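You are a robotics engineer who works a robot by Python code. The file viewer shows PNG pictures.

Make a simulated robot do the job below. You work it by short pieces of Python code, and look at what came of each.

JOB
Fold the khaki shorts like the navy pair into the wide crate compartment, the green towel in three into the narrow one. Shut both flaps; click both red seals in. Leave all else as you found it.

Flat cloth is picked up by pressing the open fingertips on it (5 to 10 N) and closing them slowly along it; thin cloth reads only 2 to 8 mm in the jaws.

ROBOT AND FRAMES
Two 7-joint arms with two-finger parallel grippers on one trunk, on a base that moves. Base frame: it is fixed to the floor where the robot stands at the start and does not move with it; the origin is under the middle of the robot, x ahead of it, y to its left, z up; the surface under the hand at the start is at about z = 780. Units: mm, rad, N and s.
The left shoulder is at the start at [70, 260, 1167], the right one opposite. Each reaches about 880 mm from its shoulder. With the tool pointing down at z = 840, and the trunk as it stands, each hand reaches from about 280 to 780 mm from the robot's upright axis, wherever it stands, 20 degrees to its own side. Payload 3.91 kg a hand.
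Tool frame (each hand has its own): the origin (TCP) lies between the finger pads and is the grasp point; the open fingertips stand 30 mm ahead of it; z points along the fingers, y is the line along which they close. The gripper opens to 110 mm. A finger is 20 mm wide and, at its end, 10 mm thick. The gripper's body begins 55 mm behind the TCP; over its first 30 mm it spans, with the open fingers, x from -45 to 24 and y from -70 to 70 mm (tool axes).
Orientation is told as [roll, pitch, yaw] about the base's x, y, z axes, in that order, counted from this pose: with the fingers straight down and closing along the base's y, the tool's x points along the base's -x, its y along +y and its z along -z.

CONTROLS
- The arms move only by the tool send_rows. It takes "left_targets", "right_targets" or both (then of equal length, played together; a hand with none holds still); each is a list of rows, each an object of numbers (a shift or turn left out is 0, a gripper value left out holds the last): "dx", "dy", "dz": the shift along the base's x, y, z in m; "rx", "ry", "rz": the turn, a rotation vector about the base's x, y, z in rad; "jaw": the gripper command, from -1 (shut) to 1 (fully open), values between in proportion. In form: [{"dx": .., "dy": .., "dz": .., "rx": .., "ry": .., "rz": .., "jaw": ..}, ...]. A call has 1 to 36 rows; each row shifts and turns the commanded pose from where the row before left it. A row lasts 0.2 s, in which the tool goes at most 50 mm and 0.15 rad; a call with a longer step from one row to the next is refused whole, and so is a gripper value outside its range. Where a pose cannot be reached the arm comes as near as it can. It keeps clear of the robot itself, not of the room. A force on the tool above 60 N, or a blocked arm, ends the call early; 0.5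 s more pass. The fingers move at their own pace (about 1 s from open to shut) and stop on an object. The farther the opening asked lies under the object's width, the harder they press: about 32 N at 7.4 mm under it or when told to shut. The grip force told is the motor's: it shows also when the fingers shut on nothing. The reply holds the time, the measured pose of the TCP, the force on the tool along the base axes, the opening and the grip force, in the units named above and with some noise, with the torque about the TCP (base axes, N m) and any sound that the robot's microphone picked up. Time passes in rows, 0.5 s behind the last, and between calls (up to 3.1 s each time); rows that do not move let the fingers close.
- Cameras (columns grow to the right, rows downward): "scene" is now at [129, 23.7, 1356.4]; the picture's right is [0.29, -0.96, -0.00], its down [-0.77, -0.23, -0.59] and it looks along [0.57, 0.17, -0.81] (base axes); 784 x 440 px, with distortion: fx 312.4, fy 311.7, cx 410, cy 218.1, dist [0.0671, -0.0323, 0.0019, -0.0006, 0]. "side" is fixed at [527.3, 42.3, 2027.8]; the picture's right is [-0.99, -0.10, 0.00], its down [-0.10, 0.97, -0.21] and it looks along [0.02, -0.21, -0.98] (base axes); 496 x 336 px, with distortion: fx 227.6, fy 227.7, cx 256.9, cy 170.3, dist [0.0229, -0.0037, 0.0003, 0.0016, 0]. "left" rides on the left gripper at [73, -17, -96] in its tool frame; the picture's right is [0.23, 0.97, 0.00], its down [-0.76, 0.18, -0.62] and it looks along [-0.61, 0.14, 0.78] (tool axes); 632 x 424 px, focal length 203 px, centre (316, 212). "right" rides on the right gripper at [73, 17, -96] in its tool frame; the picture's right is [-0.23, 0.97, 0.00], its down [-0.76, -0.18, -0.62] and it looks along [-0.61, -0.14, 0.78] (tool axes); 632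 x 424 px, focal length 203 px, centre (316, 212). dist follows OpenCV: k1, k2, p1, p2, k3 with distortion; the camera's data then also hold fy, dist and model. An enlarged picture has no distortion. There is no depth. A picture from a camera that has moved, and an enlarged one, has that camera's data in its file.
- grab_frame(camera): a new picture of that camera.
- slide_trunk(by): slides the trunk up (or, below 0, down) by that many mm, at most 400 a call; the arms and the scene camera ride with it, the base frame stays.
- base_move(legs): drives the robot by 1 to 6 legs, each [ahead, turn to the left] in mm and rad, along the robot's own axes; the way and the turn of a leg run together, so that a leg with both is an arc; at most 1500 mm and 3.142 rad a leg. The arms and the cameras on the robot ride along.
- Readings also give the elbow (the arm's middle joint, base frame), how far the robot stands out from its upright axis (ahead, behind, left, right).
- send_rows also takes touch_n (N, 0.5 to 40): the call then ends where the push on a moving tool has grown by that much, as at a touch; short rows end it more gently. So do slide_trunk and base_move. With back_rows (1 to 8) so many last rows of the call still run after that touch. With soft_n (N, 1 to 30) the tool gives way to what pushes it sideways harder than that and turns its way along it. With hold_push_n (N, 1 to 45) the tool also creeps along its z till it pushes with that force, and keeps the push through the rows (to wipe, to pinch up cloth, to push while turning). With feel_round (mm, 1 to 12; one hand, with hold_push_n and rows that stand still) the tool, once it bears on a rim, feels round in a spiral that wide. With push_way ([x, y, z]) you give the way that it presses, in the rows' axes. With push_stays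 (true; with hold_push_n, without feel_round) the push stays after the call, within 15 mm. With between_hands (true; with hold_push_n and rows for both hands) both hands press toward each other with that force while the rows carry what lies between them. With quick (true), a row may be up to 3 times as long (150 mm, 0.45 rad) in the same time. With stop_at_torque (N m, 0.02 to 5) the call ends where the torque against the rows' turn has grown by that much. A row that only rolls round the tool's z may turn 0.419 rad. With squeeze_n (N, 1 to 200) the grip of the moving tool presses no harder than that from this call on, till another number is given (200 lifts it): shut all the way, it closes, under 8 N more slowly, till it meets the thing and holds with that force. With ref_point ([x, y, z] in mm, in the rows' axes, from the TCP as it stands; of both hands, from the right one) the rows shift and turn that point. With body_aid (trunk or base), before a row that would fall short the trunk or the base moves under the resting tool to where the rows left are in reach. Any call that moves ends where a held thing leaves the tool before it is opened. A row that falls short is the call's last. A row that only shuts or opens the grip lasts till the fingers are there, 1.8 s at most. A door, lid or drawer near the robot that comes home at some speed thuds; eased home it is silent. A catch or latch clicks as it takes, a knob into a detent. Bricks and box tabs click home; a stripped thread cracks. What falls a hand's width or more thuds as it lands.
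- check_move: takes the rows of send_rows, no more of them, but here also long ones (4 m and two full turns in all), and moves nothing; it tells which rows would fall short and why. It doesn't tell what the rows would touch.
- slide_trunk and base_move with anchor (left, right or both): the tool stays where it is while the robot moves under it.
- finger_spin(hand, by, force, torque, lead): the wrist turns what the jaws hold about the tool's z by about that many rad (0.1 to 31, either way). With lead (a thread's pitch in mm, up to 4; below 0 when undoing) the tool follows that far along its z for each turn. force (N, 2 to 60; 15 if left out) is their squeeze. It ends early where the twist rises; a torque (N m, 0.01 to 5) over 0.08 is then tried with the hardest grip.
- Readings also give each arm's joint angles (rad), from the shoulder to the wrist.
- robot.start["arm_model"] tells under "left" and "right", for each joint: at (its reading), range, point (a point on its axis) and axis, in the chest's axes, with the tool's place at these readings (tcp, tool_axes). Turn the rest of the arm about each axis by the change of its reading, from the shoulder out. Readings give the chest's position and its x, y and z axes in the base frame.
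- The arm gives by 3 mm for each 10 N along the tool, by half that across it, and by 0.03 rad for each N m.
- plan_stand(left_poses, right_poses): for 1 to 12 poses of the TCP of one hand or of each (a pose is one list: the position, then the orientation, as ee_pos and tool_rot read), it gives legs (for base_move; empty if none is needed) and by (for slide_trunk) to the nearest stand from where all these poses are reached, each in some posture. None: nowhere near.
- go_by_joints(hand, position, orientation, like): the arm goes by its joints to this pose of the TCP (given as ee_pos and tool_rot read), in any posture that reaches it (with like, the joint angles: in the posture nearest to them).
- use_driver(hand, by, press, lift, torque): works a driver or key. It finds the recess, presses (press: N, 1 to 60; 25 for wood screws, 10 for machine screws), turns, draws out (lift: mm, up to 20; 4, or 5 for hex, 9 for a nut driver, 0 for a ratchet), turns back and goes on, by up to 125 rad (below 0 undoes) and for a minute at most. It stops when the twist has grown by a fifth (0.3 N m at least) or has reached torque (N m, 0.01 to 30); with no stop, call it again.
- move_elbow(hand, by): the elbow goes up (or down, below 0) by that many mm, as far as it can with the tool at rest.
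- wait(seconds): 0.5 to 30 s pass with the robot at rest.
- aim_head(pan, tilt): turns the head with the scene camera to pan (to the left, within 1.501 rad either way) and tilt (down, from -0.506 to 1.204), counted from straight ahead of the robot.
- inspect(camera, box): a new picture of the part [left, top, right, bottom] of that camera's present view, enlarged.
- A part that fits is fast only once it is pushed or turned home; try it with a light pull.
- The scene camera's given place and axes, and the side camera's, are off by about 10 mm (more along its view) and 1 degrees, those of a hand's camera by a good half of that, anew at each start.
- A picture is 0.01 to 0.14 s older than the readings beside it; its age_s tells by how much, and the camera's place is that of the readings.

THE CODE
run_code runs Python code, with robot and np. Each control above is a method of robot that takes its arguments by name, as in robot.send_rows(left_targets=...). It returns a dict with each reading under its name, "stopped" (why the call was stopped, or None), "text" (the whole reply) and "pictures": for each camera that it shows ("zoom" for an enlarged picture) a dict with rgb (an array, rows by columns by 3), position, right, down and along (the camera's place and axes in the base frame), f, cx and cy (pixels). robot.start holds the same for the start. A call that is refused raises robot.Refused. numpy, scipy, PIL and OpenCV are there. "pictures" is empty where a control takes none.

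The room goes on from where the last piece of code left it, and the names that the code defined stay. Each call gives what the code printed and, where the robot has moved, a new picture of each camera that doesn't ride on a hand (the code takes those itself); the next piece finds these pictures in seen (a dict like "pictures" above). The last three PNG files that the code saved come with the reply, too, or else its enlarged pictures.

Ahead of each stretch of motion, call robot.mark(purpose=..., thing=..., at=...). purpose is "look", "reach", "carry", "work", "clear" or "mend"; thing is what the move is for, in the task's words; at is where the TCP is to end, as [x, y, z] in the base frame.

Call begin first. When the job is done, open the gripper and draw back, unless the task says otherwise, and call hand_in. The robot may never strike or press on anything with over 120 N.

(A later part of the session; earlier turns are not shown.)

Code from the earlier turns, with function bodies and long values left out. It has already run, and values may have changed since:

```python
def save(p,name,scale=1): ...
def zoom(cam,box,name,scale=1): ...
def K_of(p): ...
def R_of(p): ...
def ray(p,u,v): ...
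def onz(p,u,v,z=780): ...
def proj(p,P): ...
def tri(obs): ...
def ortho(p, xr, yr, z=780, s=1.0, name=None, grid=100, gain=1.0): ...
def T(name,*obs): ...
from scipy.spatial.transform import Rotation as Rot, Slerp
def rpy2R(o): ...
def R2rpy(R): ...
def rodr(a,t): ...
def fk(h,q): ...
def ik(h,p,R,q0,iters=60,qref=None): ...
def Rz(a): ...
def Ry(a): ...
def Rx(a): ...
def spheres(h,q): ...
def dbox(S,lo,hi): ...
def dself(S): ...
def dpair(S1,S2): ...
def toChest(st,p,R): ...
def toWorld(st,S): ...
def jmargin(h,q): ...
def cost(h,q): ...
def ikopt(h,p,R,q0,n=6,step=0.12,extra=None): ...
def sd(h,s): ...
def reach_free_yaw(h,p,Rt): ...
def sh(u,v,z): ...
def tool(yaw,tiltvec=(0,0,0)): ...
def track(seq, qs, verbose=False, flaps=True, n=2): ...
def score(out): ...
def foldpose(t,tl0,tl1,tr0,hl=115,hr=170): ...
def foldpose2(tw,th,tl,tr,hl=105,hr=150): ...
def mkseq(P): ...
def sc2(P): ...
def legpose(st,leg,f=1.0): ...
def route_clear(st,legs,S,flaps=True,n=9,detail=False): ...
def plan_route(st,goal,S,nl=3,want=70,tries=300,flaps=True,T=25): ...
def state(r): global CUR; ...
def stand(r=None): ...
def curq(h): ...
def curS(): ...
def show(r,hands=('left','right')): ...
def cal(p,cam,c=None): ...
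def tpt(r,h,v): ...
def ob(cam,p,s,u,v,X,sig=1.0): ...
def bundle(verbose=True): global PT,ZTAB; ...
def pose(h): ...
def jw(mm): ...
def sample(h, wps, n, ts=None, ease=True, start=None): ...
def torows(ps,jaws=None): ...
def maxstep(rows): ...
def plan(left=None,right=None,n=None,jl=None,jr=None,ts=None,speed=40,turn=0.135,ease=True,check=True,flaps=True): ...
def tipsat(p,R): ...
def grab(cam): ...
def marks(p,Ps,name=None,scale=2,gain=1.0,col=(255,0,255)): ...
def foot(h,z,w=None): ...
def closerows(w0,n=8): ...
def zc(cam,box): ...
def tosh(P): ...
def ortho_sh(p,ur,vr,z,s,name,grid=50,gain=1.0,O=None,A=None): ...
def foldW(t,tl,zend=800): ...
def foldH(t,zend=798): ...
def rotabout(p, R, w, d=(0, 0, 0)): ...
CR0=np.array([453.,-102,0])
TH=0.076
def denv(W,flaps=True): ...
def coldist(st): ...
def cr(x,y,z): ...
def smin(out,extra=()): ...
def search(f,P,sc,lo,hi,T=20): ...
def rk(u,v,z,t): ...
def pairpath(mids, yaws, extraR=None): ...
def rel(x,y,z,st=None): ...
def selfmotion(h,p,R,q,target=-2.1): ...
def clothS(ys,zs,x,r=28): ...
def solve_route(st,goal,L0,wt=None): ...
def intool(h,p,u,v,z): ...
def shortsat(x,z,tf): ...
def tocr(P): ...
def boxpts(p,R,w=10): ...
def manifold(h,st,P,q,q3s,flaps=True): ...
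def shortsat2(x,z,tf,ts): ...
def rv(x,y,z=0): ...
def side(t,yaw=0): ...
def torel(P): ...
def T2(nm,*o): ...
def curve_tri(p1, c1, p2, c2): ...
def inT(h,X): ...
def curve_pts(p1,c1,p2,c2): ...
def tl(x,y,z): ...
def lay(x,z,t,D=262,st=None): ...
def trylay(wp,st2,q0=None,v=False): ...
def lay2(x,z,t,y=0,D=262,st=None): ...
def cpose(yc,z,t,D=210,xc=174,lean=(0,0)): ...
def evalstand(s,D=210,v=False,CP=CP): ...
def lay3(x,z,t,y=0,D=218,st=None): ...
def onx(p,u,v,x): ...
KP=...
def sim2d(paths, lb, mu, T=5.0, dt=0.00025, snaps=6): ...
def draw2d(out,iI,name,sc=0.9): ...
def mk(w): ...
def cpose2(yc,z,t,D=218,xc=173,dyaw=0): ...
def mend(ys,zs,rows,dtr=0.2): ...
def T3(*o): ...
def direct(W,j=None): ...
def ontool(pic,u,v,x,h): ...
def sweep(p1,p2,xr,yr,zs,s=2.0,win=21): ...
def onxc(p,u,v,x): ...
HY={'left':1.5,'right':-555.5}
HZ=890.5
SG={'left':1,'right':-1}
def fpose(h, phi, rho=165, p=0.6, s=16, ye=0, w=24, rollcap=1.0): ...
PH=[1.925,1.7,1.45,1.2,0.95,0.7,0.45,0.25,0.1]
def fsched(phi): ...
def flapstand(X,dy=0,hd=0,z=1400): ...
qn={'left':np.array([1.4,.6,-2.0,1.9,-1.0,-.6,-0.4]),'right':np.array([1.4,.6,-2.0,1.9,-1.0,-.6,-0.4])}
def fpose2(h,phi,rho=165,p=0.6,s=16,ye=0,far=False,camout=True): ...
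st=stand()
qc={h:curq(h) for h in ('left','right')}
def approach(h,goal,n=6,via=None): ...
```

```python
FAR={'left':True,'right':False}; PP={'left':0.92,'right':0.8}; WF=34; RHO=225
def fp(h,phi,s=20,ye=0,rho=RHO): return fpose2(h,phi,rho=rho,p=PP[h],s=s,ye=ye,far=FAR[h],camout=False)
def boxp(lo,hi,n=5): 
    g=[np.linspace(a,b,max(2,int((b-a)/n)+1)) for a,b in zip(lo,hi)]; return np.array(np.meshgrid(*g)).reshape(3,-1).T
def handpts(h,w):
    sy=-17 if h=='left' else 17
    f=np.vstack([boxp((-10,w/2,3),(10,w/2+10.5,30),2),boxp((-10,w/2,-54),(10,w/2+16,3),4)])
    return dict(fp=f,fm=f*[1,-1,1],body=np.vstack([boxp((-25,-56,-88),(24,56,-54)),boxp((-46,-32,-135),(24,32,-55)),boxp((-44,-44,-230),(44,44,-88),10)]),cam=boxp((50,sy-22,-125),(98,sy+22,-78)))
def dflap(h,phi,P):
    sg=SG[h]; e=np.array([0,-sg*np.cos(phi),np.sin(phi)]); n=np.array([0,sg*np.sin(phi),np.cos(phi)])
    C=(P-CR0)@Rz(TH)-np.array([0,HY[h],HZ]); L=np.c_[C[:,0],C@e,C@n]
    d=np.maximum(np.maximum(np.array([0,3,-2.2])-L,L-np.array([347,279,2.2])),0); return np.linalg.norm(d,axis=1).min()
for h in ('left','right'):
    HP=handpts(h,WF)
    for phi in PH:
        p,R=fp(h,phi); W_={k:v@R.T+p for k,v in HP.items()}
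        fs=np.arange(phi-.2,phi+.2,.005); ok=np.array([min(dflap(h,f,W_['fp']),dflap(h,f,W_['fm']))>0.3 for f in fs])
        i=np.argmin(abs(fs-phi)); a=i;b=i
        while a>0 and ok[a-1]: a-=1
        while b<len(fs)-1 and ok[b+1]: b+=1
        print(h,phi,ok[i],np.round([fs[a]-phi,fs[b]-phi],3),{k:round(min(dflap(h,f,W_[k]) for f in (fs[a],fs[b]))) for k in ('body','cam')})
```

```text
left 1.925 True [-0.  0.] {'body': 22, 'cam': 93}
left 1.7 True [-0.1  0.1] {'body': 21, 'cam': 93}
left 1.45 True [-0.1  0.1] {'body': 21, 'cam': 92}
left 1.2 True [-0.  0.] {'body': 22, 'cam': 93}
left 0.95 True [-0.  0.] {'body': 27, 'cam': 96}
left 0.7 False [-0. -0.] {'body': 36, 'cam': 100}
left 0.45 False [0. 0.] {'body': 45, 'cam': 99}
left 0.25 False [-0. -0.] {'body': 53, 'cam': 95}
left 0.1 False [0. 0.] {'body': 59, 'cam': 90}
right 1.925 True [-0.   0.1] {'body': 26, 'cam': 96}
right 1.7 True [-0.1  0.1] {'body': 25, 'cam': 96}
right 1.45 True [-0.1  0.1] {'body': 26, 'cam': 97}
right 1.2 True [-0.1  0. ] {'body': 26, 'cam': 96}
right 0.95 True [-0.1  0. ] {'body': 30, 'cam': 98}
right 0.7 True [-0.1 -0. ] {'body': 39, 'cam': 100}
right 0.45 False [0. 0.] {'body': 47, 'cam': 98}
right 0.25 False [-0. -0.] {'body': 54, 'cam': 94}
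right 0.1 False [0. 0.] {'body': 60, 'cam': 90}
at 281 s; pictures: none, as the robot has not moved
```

```python
np.set_printoptions(precision=3,suppress=True,linewidth=200)
WF=38
def fq(h,phi,s=None):
    s=s or (20-4*np.clip((1.2-phi)/0.9,0,1))
    sa=np.sin(PP[h])*np.cos(phi); return fp(h,phi,s=s,ye=-0.5*s*sa/np.sqrt(1-sa*sa))
for h in ('left','right'):
    HP=handpts(h,WF); o=[]
    for phi in PH:
        p,R=fq(h,phi); W_={k:v@R.T+p for k,v in HP.items()}
        fs=np.arange(phi-.2,phi+.2,.005); ok=np.array([min(dflap(h,f,W_['fp']),dflap(h,f,W_['fm']))>0.3 for f in fs])
        i=np.argmin(abs(fs-phi)); a=i;b=i
        while a>0 and ok[a-1]: a-=1
        while b<len(fs)-1 and ok[b+1]: b+=1
        o.append((phi,bool(ok[i]),round((fs[a]-phi)*RHO),round((fs[b]-phi)*RHO)))
    print(h,o)
def back(pr_,d): return pr_[0]-d*pr_[1][:,2],pr_[1]
PHI0=1.92
gL=back(fq('left',PHI0),62); gR=back(fq('right',PHI0),62)
def slerp(R0,R1,f): return Slerp([0,1],Rot.from_matrix(np.array([R0,R1])))([f]).as_matrix()[0]
RL0=pose('left')[1];RR0=pose('right')[1]
print(np.linalg.norm(Rot.from_matrix(gL[1]@RL0.T).as_rotvec()),np.linalg.norm(Rot.from_matrix(gR[1]@RR0.T).as_rotvec()))
vL=[(cr(385,-260,1085),slerp(RL0,gL[1],.3)),(cr(440,-70,1160),slerp(RL0,gL[1],.68)),gL]
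vR=[(cr(10,-440,1060),slerp(RR0,gR[1],.3)),(cr(-60,-545,1135),slerp(RR0,gR[1],.68)),gR]
kw=plan(left=vL,right=vR,ts=[.33,.66,1],jl=jw(WF),jr=jw(WF),speed=45,turn=0.14)
n=len(kw['left_targets'])
for h,v in (('left',vL),('right',vR)):
    HP=np.vstack(list(handpts(h,WF).values()))[::3]
    print(h,[round(dflap(h,PHI0,HP@R.T+p)) for p,R in sample(h,v,n,[.33,.66,1])])
st=stand(); PS={h:sample(h,v,n,[.33,.66,1]) for h,v in (('left',vL),('right',vR))}
out,qs=track([(st,{h:PS[h][i] for h in PS}) for i in range(1,n+1)],qc,n=1)
for i in range(0,n,3): print(' | '.join('%s e%.0f j%d %.2f self%.0f %s%.0f q%s'%(h[0],out[i][h]['e'],out[i][h]['j'],out[i][h]['jm'],out[i][h]['self'],out[i][h]['what'],out[i][h]['env'],np.round(out[i][h]['q'],1)) for h in qs))
```

```text
left [(1.925, True, -14, 10), (1.7, True, -16, 12), (1.45, True, -12, 16), (1.2, True, -9, 13), (0.95, True, -7, 10), (0.7, True, -6, 7), (0.45, True, -6, 5), (0.25, True, -8, 3), (0.1, True, -9, 2)]
right [(1.925, True, -14, 11), (1.7, True, -16, 13), (1.45, True, -14, 16), (1.2, True, -11, 13), (0.95, True, -9, 11), (0.7, True, -8, 8), (0.45, True, -8, 6), (0.25, True, -10, 4), (0.1, True, -11, 5)]
2.8006533982362587 0.8688144434695997
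rows 31 step [30.19, 0.14]  | left err0 jm0.04 self51 lflap 20 | right err0 jm0.20 self67 rflap 26 pair 79
  check: every row is in reach
left [341, 340, 339, 337, 332, 327, 321, 314, 307, 298, 289, 279, 268, 255, 241, 225, 209, 193, 177, 162, 145, 130, 115, 100, 87, 74, 62, 51, 42, 34, 27, 22]
right [134, 135, 135, 136, 136, 136, 136, 135, 133, 131, 129, 126, 124, 119, 112, 103, 94, 85, 78, 70, 63, 57, 51, 47, 43, 40, 37, 35, 32, 30, 28, 27]
l e0 j3 0.43 self51 crate79 q[ 1.5  0.  -2.1  1.3 -1.   0.1 -2.5] | r e0 j5 0.43 self67 crate84 q[ 1.5  0.2 -2.1  1.8 -1.  -0.2  2.2]
l e0 j5 0.40 self56 crate92 q[ 1.6  0.1 -2.1  1.3 -1.1  0.2 -2.3] | r e0 j5 0.44 self72 crate93 q[ 1.5  0.3 -2.1  1.9 -1.  -0.2  2.2]
l e0 j5 0.36 self61 crate118 q[ 1.6  0.1 -2.2  1.3 -1.1  0.3 -2.2] | r e0 j5 0.46 self80 crate108 q[ 1.6  0.4 -2.1  2.1 -1.  -0.3  2.3]
l e0 j5 0.32 self68 crate153 q[ 1.7  0.2 -2.2  1.4 -1.1  0.4 -2. ] | r e0 j4 0.35 self90 rflap114 q[ 1.6  0.5 -2.1  2.2 -1.  -0.3  2.3]
l e0 j5 0.27 self77 lflap191 q[ 1.8  0.3 -2.2  1.4 -1.2  0.5 -1.7] | r e0 j4 0.25 self105 rflap101 q[ 1.6  0.7 -2.   2.3 -1.  -0.3  2.2]
l e0 j5 0.21 self90 wall166 q[ 1.9  0.5 -2.3  1.5 -1.3  0.7 -1.5] | r e0 j4 0.20 self120 rflap86 q[ 1.8  0.9 -2.1  2.3 -0.8 -0.3  2.1]
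l e0 j3 0.16 self103 wall128 q[ 2.   0.7 -2.4  1.6 -1.3  0.8 -1.3] | r e0 j4 0.24 self133 rflap82 q[ 1.7  1.2 -1.9  2.3 -0.9 -0.2  1.9]
l e0 j5 0.12 self115 wall114 q[ 2.   0.8 -2.4  1.6 -1.3  0.8 -1.1] | r e0 j4 0.31 self138 rflap66 q[ 1.5  1.3 -1.6  2.2 -0.9 -0.1  1.8]
l e0 j5 0.09 self125 lflap76 q[ 2.   1.  -2.4  1.7 -1.4  0.8 -0.8] | r e0 j4 0.38 self140 rflap49 q[ 1.2  1.3 -1.3  2.1 -0.9 -0.1  1.7]
l e0 j5 0.04 self134 lflap43 q[ 2.1  1.2 -2.4  1.8 -1.4  0.7 -0.6] | r e0 j4 0.44 self140 rflap36 q[ 1.1  1.3 -1.1  2.1 -0.9 -0.1  1.7]
l e0 j5 0.04 self139 lflap20 q[ 2.1  1.3 -2.4  1.9 -1.4  0.7 -0.5] | r e0 j4 0.48 self140 rflap26 q[ 1.1  1.3 -1.1  2.  -0.8 -0.   1.7]
at 281 s; pictures: scene, side
```

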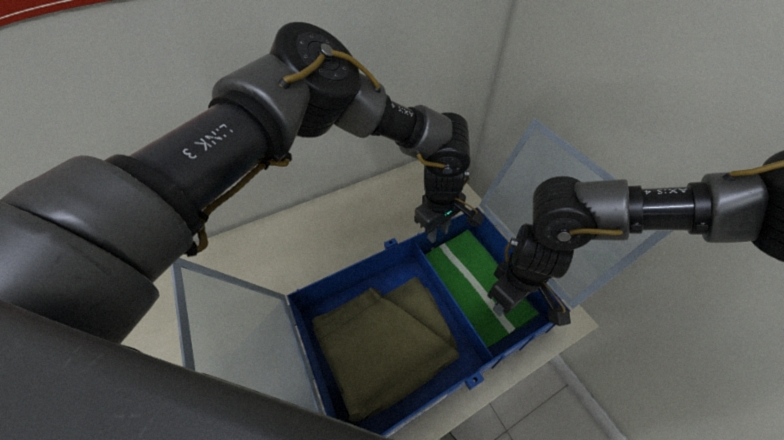

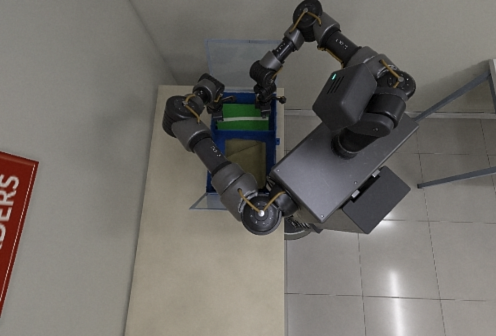

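```python
def cornerpose(h,xC,zC,w=WF):
    p,R=fq(h,0.0); up=R[:,1]*np.sign(R[2,1])
    C=cr(347-xC if FAR[h] else xC,HY[h]-SG[h]*RHO,zC)
    return C+up*w/2-30*R[:,2],R
def seqrows(seqs,j=None): return {h+'_targets':torows([pose(h)]+seqs[h],j) for h in seqs}
full={h:list(v)+[fq(h,f) for f in (1.92,1.7,1.45,1.2,.95,.7,.45,.25,.13)]+[cornerpose(h,5.5,898),cornerpose(h,-1,891.5),cornerpose(h,-40,900)] for h,v in (('left',vL),('right',vR))}
print(robot.check_move(**seqrows(full))['text'])
for h in full:
    p,R=fq(h,0.13); up=R[:,1]*np.sign(R[2,1]); print(h,tocr(p+30*R[:,2]-up*WF/2))
seq=[(st,{h:full[h][i] for h in full}) for i in range(2,len(full['left']))]
out,q2=track(seq,qs,verbose=True,flaps=False,n=2)
```

```text
every row is in reach
left [ 344.096 -223.443  901.768]
right [   3.459 -330.387  900.723]
l e0 j5 0.04 self139 wall143 q[ 2.1  1.3 -2.4  1.9 -1.4  0.7 -0.5] | r e0 j4 0.48 self140 wall121 q[ 1.1  1.3 -1.1  2.  -0.8 -0.   1.7] pair 408
l e0 j5 0.14 self141 wall178 q[ 1.9  1.3 -2.2  2.  -1.3  0.6 -0.4] | r e0 j4 0.59 self132 wall121 q[ 1.   1.2 -1.2  1.9 -0.8 -0.1  1.6] pair 408
l e0 j5 0.25 self136 wall180 q[ 1.9  1.2 -2.3  2.  -1.2  0.6 -0.1] | r e0 j4 0.42 self132 wall168 q[ 0.9  1.1 -1.   2.1 -0.9 -0.2  1.5] pair 408
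l e0 j5 0.34 self128 wall180 q[ 1.9  1.1 -2.2  1.9 -1.1  0.7  0.1] | r e0 j4 0.25 self128 wall193 q[ 0.8  1.1 -0.8  2.3 -1.  -0.4  1.5] pair 408
l e0 j3 0.40 self120 wall180 q[ 1.8  0.9 -2.2  1.8 -1.1  0.7  0.4] | r e0 j4 0.12 self127 wall187 q[ 0.8  1.1 -1.1  2.4 -0.9 -0.6  1.4] pair 408
l e0 j3 0.44 self112 crate168 q[ 1.7  0.8 -2.1  1.7 -1.   0.7  0.6] | r e0 j4 0.06 self122 crate168 q[ 0.9  1.  -1.3  2.5 -0.8 -0.8  1.2] pair 408
l e0 j3 0.47 self104 crate132 q[ 1.6  0.7 -2.1  1.5 -1.   0.7  0.7] | r e0 j4 0.07 self117 crate132 q[ 0.8  0.9 -1.4  2.4 -0.5 -0.9  0.7] pair 372
l e0 j5 0.49 self95 crate88 q[ 1.5  0.6 -2.1  1.4 -1.   0.7  1. ] | r e0 j4 0.15 self99 crate87 q[ 0.6  0.9 -1.5  2.4 -0.1 -1.   0. ] pair 340
l e0 j5 0.48 self87 crate47 q[ 1.4  0.5 -2.   1.2 -1.   0.7  1.2] | r e0 j4 0.25 self101 crate47 q[ 0.5  0.8 -1.6  2.3  0.2 -0.9 -0.4] pair 325
l e0 j5 0.46 self82 crate22 q[ 1.3  0.4 -2.   1.1 -1.   0.7  1.3] | r e0 j4 0.33 self102 crate21 q[ 0.6  0.8 -1.8  2.2  0.4 -0.9 -0.6] pair 319
l e0 j5 0.48 self80 crate18 q[ 1.3  0.4 -2.1  1.1 -1.   0.7  1.5] | r e0 j4 0.34 self99 crate18 q[ 0.7  0.7 -2.   2.2  0.5 -0.9 -0.8] pair 312
l e0 j5 0.49 self79 crate11 q[ 1.3  0.4 -2.1  1.  -1.   0.7  1.5] | r e0 j4 0.35 self98 crate12 q[ 0.8  0.7 -2.1  2.2  0.6 -0.9 -0.8] pair 324
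l e0 j5 0.40 self73 crate33 q[ 1.3  0.3 -2.2  0.8 -1.1  0.9  1.3] | r e0 j4 0.27 self97 crate36 q[ 0.7  0.8 -2.   2.2  0.6 -0.8 -1. ] pair 399
at 281 s; pictures: scene, side
```

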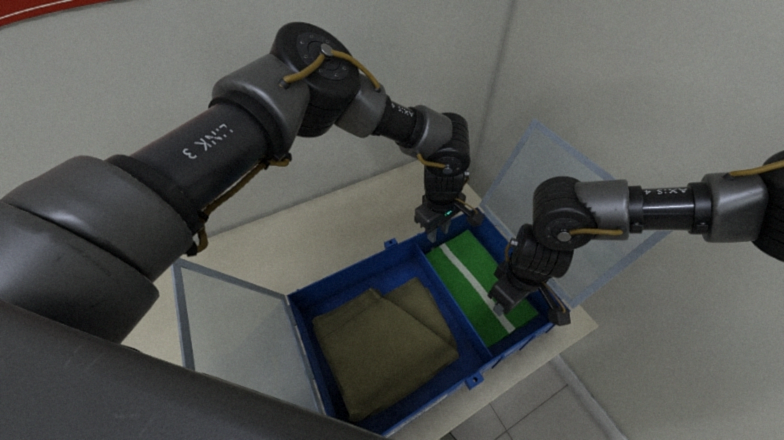

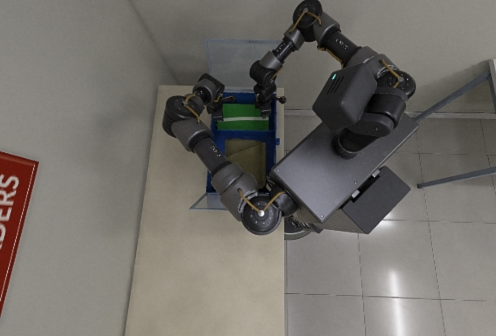

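```python
WF=40; PP={'left':0.86,'right':0.8}
def fq(h,phi):
    f=np.clip((1.65-phi)/0.75,0,1); f=f*f*(3-2*f); g=WF/2*(1-f)+3*f
    sa=np.sin(PP[h])*np.cos(phi); ta=sa/np.sqrt(1-sa*sa)
    return fp(h,phi,s=21+max((g-3)*ta,0),ye=-WF/2+g)
for h in ('left','right'):
    HP=handpts(h,WF); o=[]
    for phi in PH:
        p,R=fq(h,phi); W_={k:v@R.T+p for k,v in HP.items()}
        fs=np.arange(phi-.2,phi+.2,.005); ok=np.array([min(dflap(h,f,W_['fp']),dflap(h,f,W_['fm']))>0.3 for f in fs])
        i=np.argmin(abs(fs-phi-0.02)); a=i;b=i
        while a>0 and ok[a-1]: a-=1
        while b<len(fs)-1 and ok[b+1]: b+=1
        sg=SG[h]; nn=Rz(TH)@np.array([0,sg*np.sin(phi),np.cos(phi)]); up=R[:,1]*np.sign(R[:,1]@nn)
        o.append((phi,bool(ok[i]),round((fs[a]-phi)*RHO),round((fs[b]-phi)*RHO),round(tocr(p+30*R[:,2]-up*WF/2)[0]),round(dflap(h,phi,W_['body']))))
    print(h,o)
gL=back(fq('left',PHI0),58); gR=back(fq('right',PHI0),62)
vL=[(cr(385,-260,1085),slerp(RL0,gL[1],.3)),(cr(435,-70,1155),slerp(RL0,gL[1],.68)),gL]
vR=[(cr(10,-440,1060),slerp(RR0,gR[1],.3)),(cr(-60,-545,1135),slerp(RR0,gR[1],.68)),gR]
full={h:list(v)+[fq(h,f) for f in (1.92,1.7,1.45,1.2,.95,.7,.45,.25,.13)]+[cornerpose(h,5.5,898,WF),cornerpose(h,-1,891.5,WF),cornerpose(h,-40,900,WF)] for h,v in (('left',vL),('right',vR))}
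print(robot.check_move(**seqrows(full))['text'])
kw=plan(left=vL,right=vR,ts=[.33,.66,1],jl=jw(WF),jr=jw(WF),speed=45,turn=0.145)
```

```text
left [(1.925, True, -11, 13, 330, 25), (1.7, True, -16, 15, 332, 23), (1.45, True, -12, 19, 333, 22), (1.2, True, -3, 22, 334, 24), (0.95, True, 2, 23, 334, 30), (0.7, True, 3, 16, 335, 36), (0.45, True, 3, 10, 335, 45), (0.25, True, 1, 7, 335, 53), (0.1, True, -1, 6, 336, 59)]
right [(1.925, True, -11, 15, 18, 27), (1.7, True, -16, 16, 16, 25), (1.45, True, -12, 19, 14, 24), (1.2, True, -5, 22, 14, 26), (0.95, True, 2, 23, 14, 32), (0.7, True, 3, 17, 13, 38), (0.45, True, 2, 12, 13, 46), (0.25, True, 1, 9, 13, 53), (0.1, True, -1, 8, 13, 59)]
every row is in reach
rows 30 step [30.72, 0.14]  | left err0 jm0.04 self51 lflap 18 | right err0 jm0.20 self67 rflap 25 pair 80
  check: every row is in reach
at 281 s; pictures: scene, side
```

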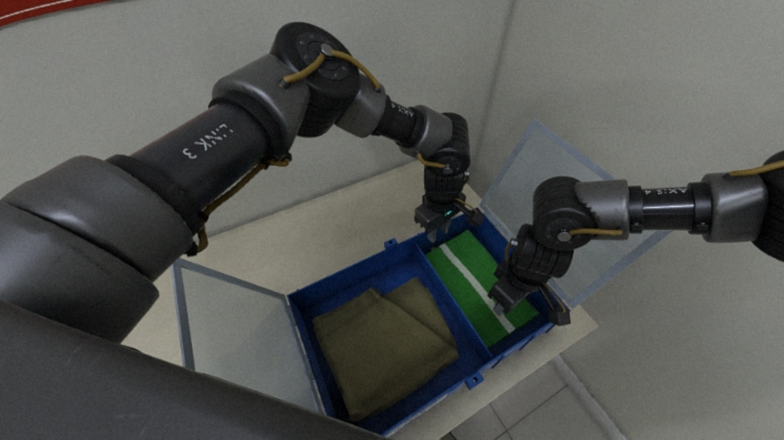

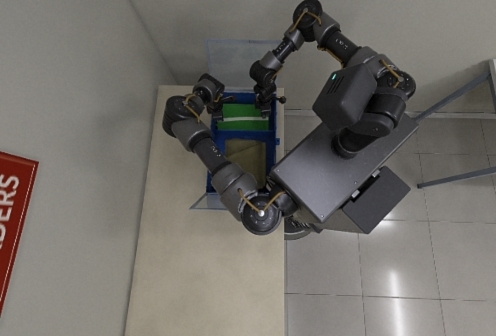

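```python
WF=44
gL=back(fq('left',PHI0),58); gR=back(fq('right',PHI0),62)
vL[-1]=gL; vR[-1]=gR
kw=plan(left=vL,right=vR,ts=[.33,.66,1],jl=jw(WF),jr=jw(WF),speed=45,turn=0.145)
robot.mark(purpose='reach',thing='both flaps',at=[float(v) for v in gR[0]])
r=show(robot.send_rows(**{k:v[:20] for k,v in kw.items()}))
eL=tocr(r['left_elbow']);eR=tocr(r['right_elbow']); print(eL,eR)
if r['stopped'] is None and eL[2]>1330 and eL[0]<570 and eR[1]>-700:
    r=show(robot.send_rows(**{k:v[20:] for k,v in kw.items()}))
    print(tocr(r['left_elbow']),tocr(r['right_elbow']))
def edgepts(h,phi): 
    sg=SG[h]; e=np.array([0,-sg*np.cos(phi),np.sin(phi)])
    return [cr(*(np.array([347. if FAR[h] else 0,HY[h],HZ])+rho*e)) for rho in (0,100,150,200,225,250,279)]
pl=grab('left');pr=grab('right')
marks(pl,edgepts('left',PHI0)+KP,'b.png',scale=2,gain=1.3);marks(pr,edgepts('right',PHI0)+KP,'c.png',scale=2,gain=1.2);
```

```text
rows 30 step [30.72, 0.14]  | left err0 jm0.04 self51 lflap 18 | right err0 jm0.20 self67 rflap 25 pair 80
  check: every row is in reach
t 285.9 stopped: None stand [298.3, -130.1, -0.723, 1400.7] odo [298.8, -126.8, -0.723]
  left [890.7, -114.4, 1153.9] [0.377, -0.468, 2.107] F [0.0, 0.6, -0.2] w 43.7 g 0.0 q [1.965, 0.75, -2.409, 1.557, -1.335, 0.82, -1.203]
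  right [435.6, -665.3, 1139.5] [0.117, -0.552, -0.084] F [-0.7, 0.1, 0.7] w 44.4 g 0.0 q [1.677, 1.216, -1.864, 2.239, -0.831, -0.155, 1.836]
   left joints allow a turn about the tool's z of : [1.745, -4.189]
   right joints allow a turn about the tool's z of : [1.047, -4.712]
[ 445.847   86.398 1491.   ] [-429.956 -602.093 1409.   ]
t 288.4 stopped: None stand [297.9, -129.2, -0.723, 1400.7] odo [298.8, -126.8, -0.723]
  left [836.5, 6.0, 1152.3] [0.206, -0.684, 2.909] F [-0.5, 0.2, -0.2] w 43.7 g 0.1 q [2.054, 1.251, -2.346, 1.819, -1.449, 0.75, -0.576]
  right [451.7, -736.0, 1152.9] [0.236, -0.74, -0.264] F [-0.2, 0.6, 0.9] w 44.4 g 0.1 q [1.588, 1.302, -1.817, 2.032, -0.595, -0.012, 1.693]
   left joints allow a turn about the tool's z of : [2.443, -3.491]
   right joints allow a turn about the tool's z of : [1.222, -4.712]
[ 424.387  265.544 1447.   ] [-460.031 -588.771 1395.   ]
at 288 s; pictures: scene, side, b.png, c.png
```

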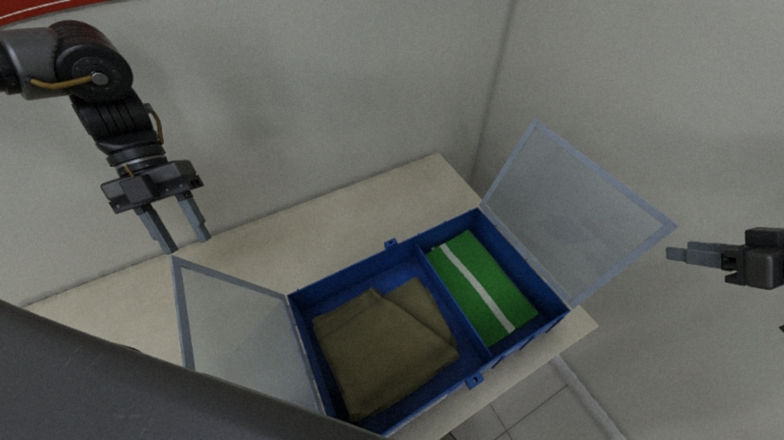

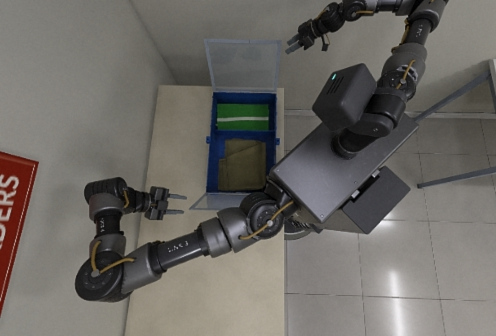

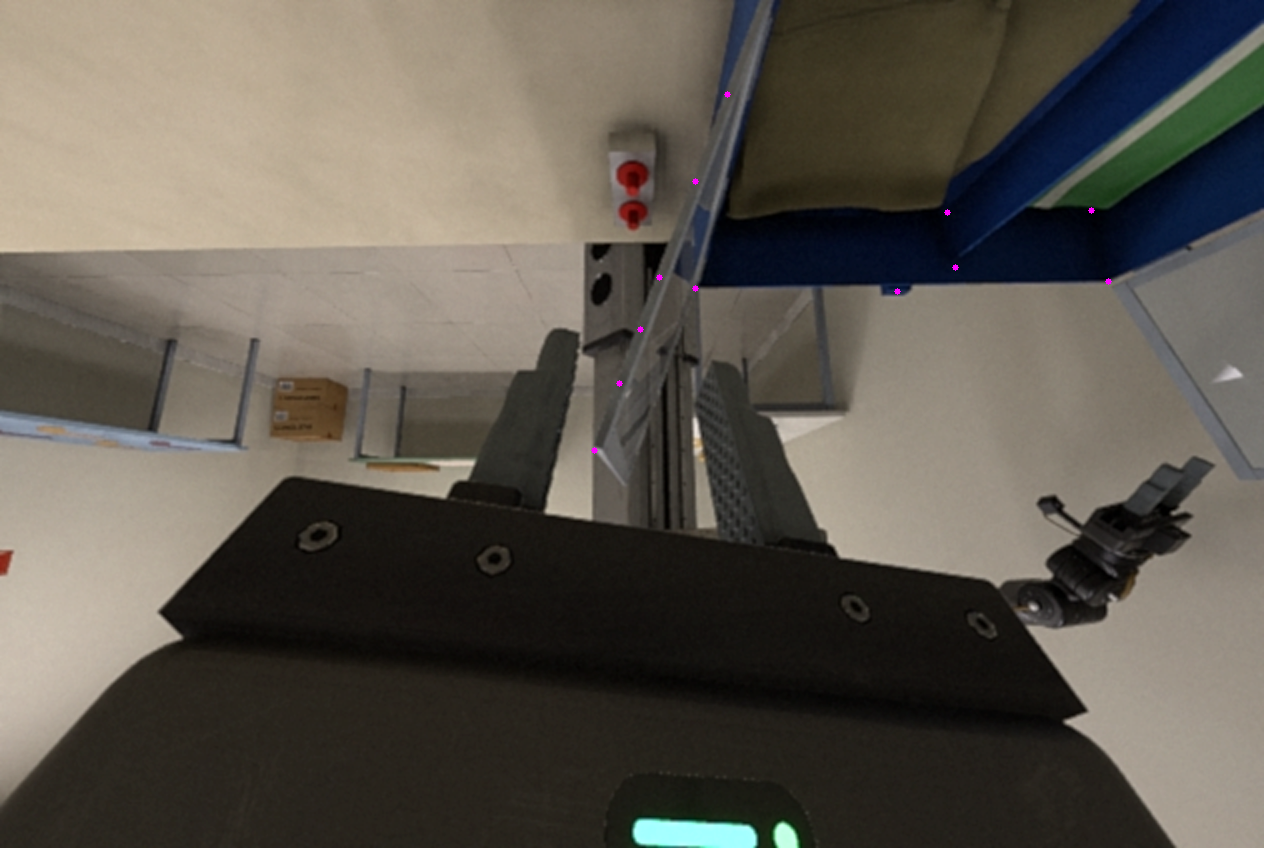

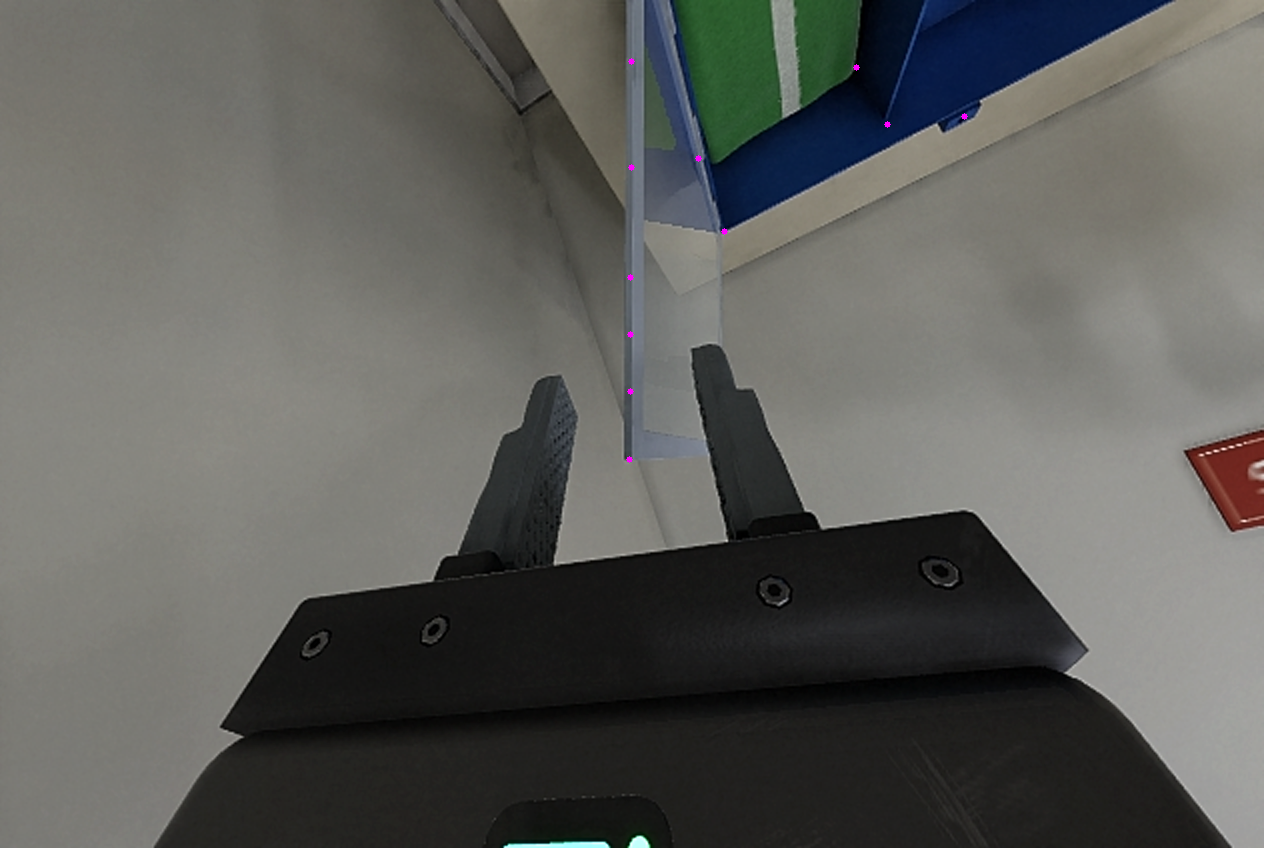

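```python
marks(zc('scene',[290,205,580,435]),[],'a.png',scale=2,gain=1.35); marks(zc('side',[195,82,295,200]),[],'b.png',scale=3,gain=1.4);
```

```text
at 288 s; pictures: a.png, b.png
```

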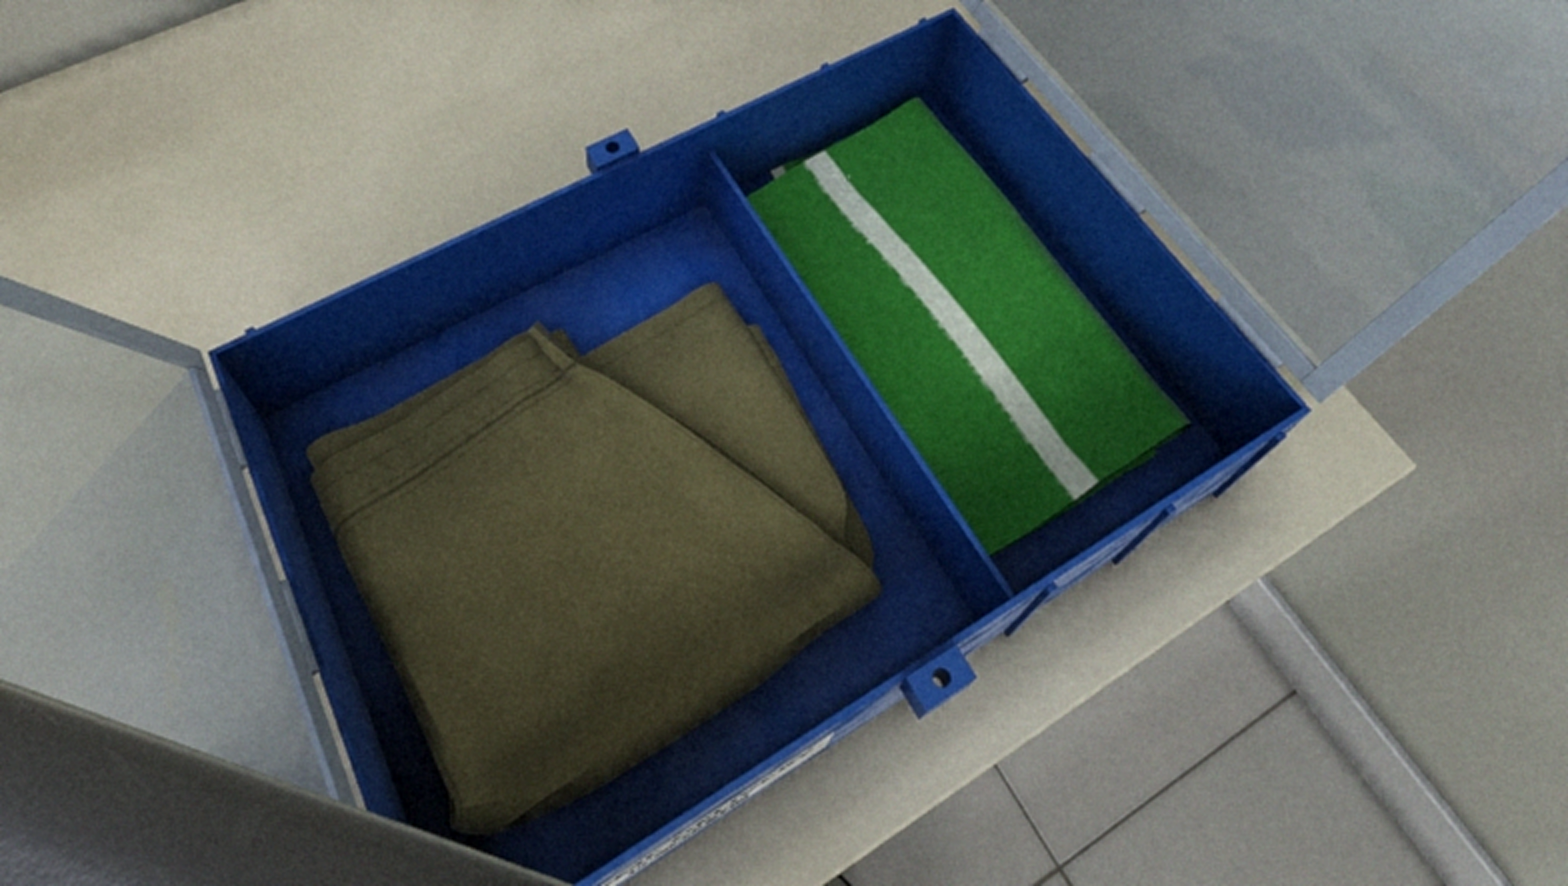

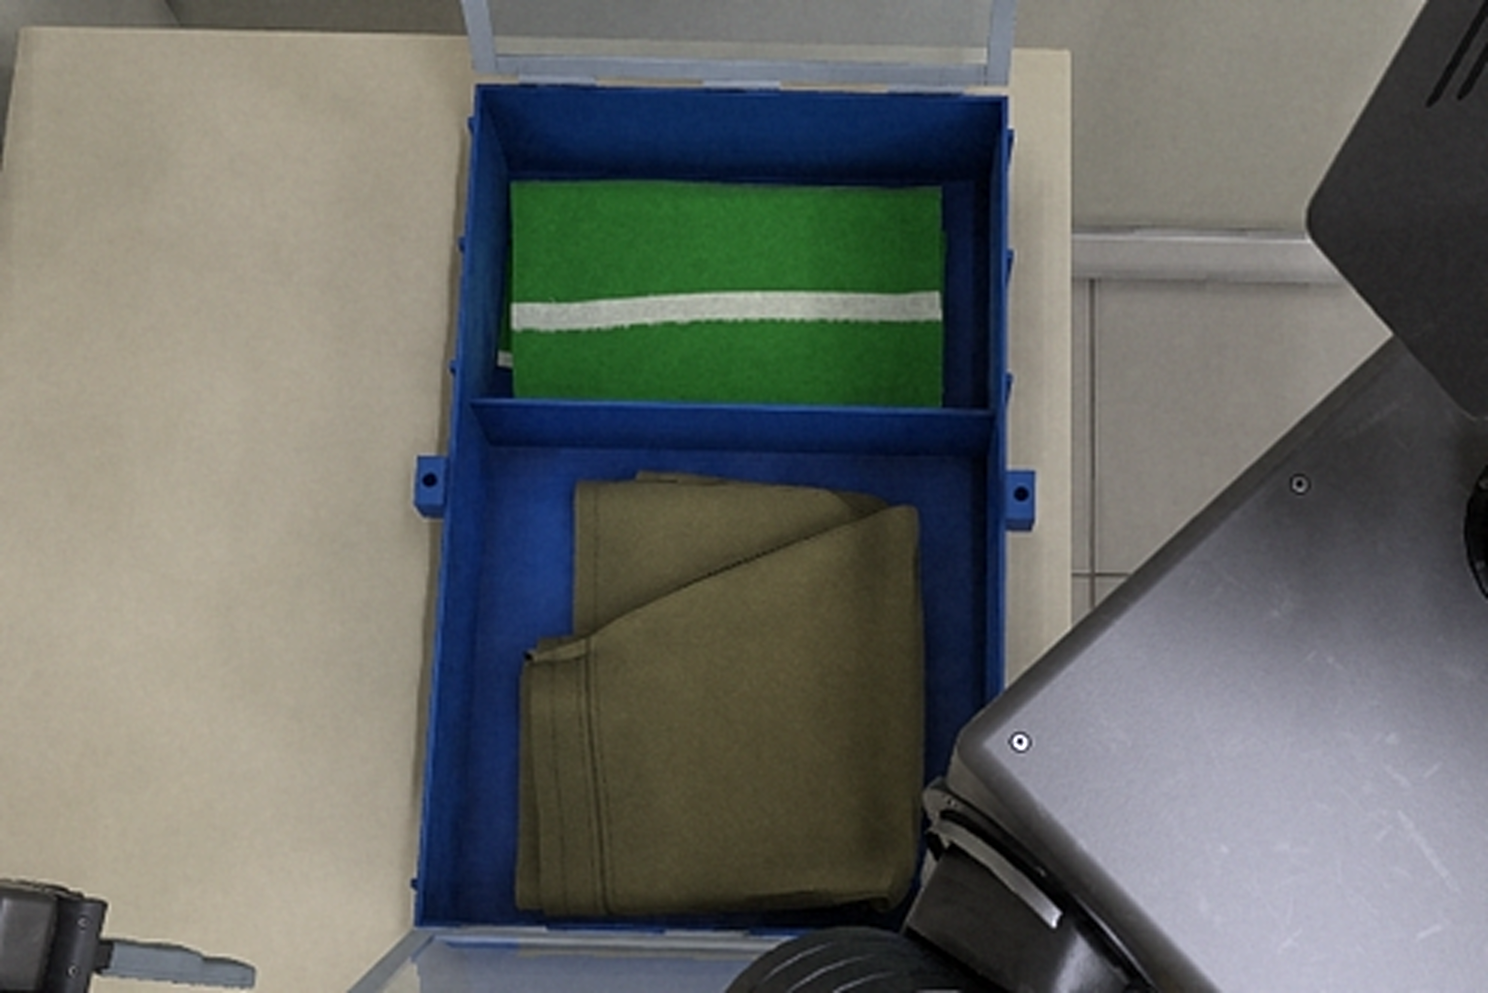

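```python
def synth(pic,h,p2,rpy2):
    p,R=pose(h); R2=rpy2R(rpy2); q=dict(pic); Q=R2@R.T
    q['position']=np.array(p2)+Q@(np.array(pic['position'])-p)
    for k in ('right','down','along'): q[k]=Q@np.array(pic[k])
    return q
a=synth(pl,'left',[589.4,705.4,1251.3],[0.005,-0.003,1.122]); b=synth(pr,'right',[493.1,508.4,1251.3],[0.005,0.002,1.119])
s0=(147.1,798.9,-0.453,1400.8)
ch=lambda X,s:Rz(s[2]).T@(X-np.array([s[0],s[1],s[3]]))
X,res=tri([(a,871/1.5,436/1.5),(b,875/1.5,479/1.5)]); print(ch(X,s0),res)
for pic,uv in ((a,(948,390)),(a,(948,512)),(b,(948,431)),(b,(948,555))):
    w=ray(pic,uv[0]/1.5,uv[1]/1.5); o=np.array(pic['position']); wc=Rz(s0[2]).T@w; oc=ch(o,s0)
    Xc=ch(X,s0); print(uv,'on z',oc+wc*(Xc[2]-oc[2])/wc[2],'on x',oc+wc*(Xc[0]-oc[0])/wc[0])
zs=zc('side',[250,130,380,240]); marks(zs,[],'a.png',scale=2,gain=1.4)
st=stand(); print([ch(cr(x,y,1170),st) for x,y in ((0,1.5),(60,1.5),(0,50),(0,-50))])
```

```text
[ 127.68   174.641 -181.125] [np.float64(0.7893136308144779), np.float64(0.7893136308143733)]
(948, 390) on z [ 132.918  122.094 -181.125] on x [ 127.68   123.462 -183.107]
(948, 512) on z [ -97.436  272.053 -181.125] on x [ 127.68   176.841 -131.304]
(948, 431) on z [ 122.923   92.737 -181.125] on x [ 127.68    88.268 -179.172]
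(948, 555) on z [-111.007  473.345 -181.125] on x [ 127.68   176.878 -126.253]
[array([  97.228,  124.06 , -230.7  ]), array([ 139.074,  167.059, -230.7  ]), array([  62.47 ,  157.886, -230.7  ]), array([ 134.135,   88.142, -230.7  ])]
at 288 s; pictures: a.png
```

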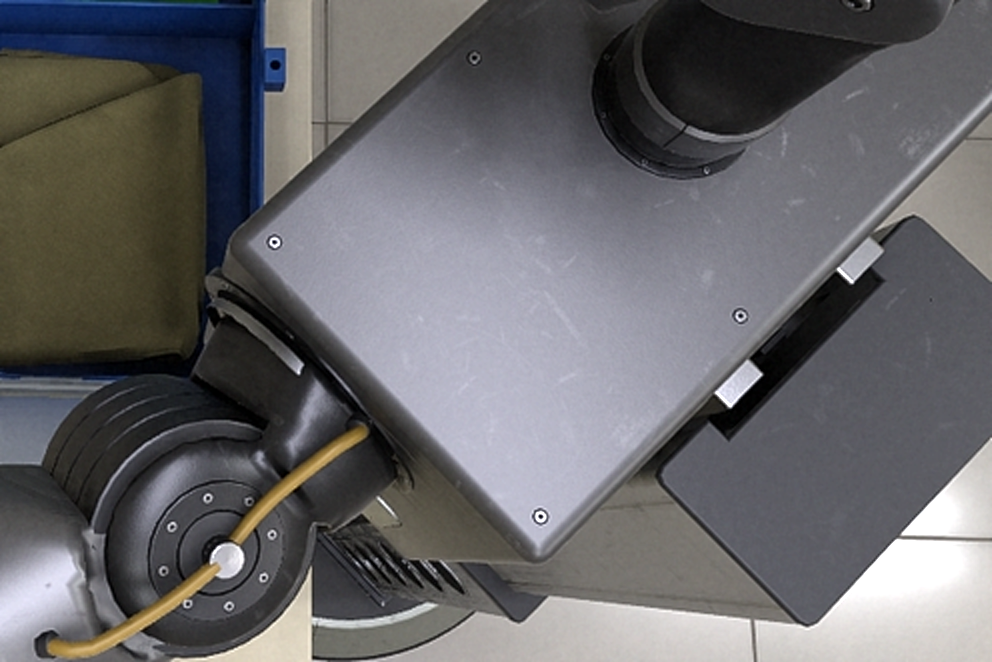

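```python
seqs={}
for h in ('left','right'):
    ins=sample(h,[fq(h,PHI0)],5)[1:]
    seqs[h]=ins+[fq(h,f) for f in (1.89,1.83,1.76,1.69,1.62,1.55,1.48,1.40,1.31,1.21,1.11,1.02,0.95)]
kw=seqrows(seqs); print([maxstep(v) for v in kw.values()],robot.check_move(**kw)['text'])
robot.mark(purpose='work',thing='both flaps: shut them',at=[float(v) for v in seqs['right'][-1][0]])
r=show(robot.send_rows(**kw))
print(tocr(r['left_elbow']),tocr(r['right_elbow']))
pl=grab('left');pr=grab('right')
marks(pl,edgepts('left',0.95)+KP,'b.png',scale=2,gain=1.3);marks(pr,edgepts('right',0.95)+KP,'c.png',scale=2,gain=1.2);
```

```text
[(np.float64(19.06398043919492), np.float64(0.07186043005136412)), (np.float64(19.070090649571167), np.float64(0.07593410006664687))] every row is in reach
t 293.1 stopped: None stand [298.0, -129.9, -0.723, 1402.8] odo [298.8, -126.8, -0.723]
  left [807.8, -188.8, 1085.2] [-0.356, -0.634, -2.505] F [2.1, -1.0, -0.2] w 44.0 g 1.0 q [1.641, 0.838, -2.072, 1.696, -1.056, 0.705, 0.541]
  right [486.4, -543.4, 1085.8] [-0.417, -0.677, 0.686] F [-1.7, 0.4, -0.4] w 44.4 g 0.5 q [1.314, 1.007, -1.915, 2.41, -0.349, -0.733, 1.093]
   left joints allow a turn about the tool's z of : [3.665, -2.443]
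   right joints allow a turn about the tool's z of : [1.92, -4.014]
[ 458.106  102.513 1407.   ] [-361.763 -615.309 1335.   ]
at 293 s; pictures: scene, side, b.png, c.png
```

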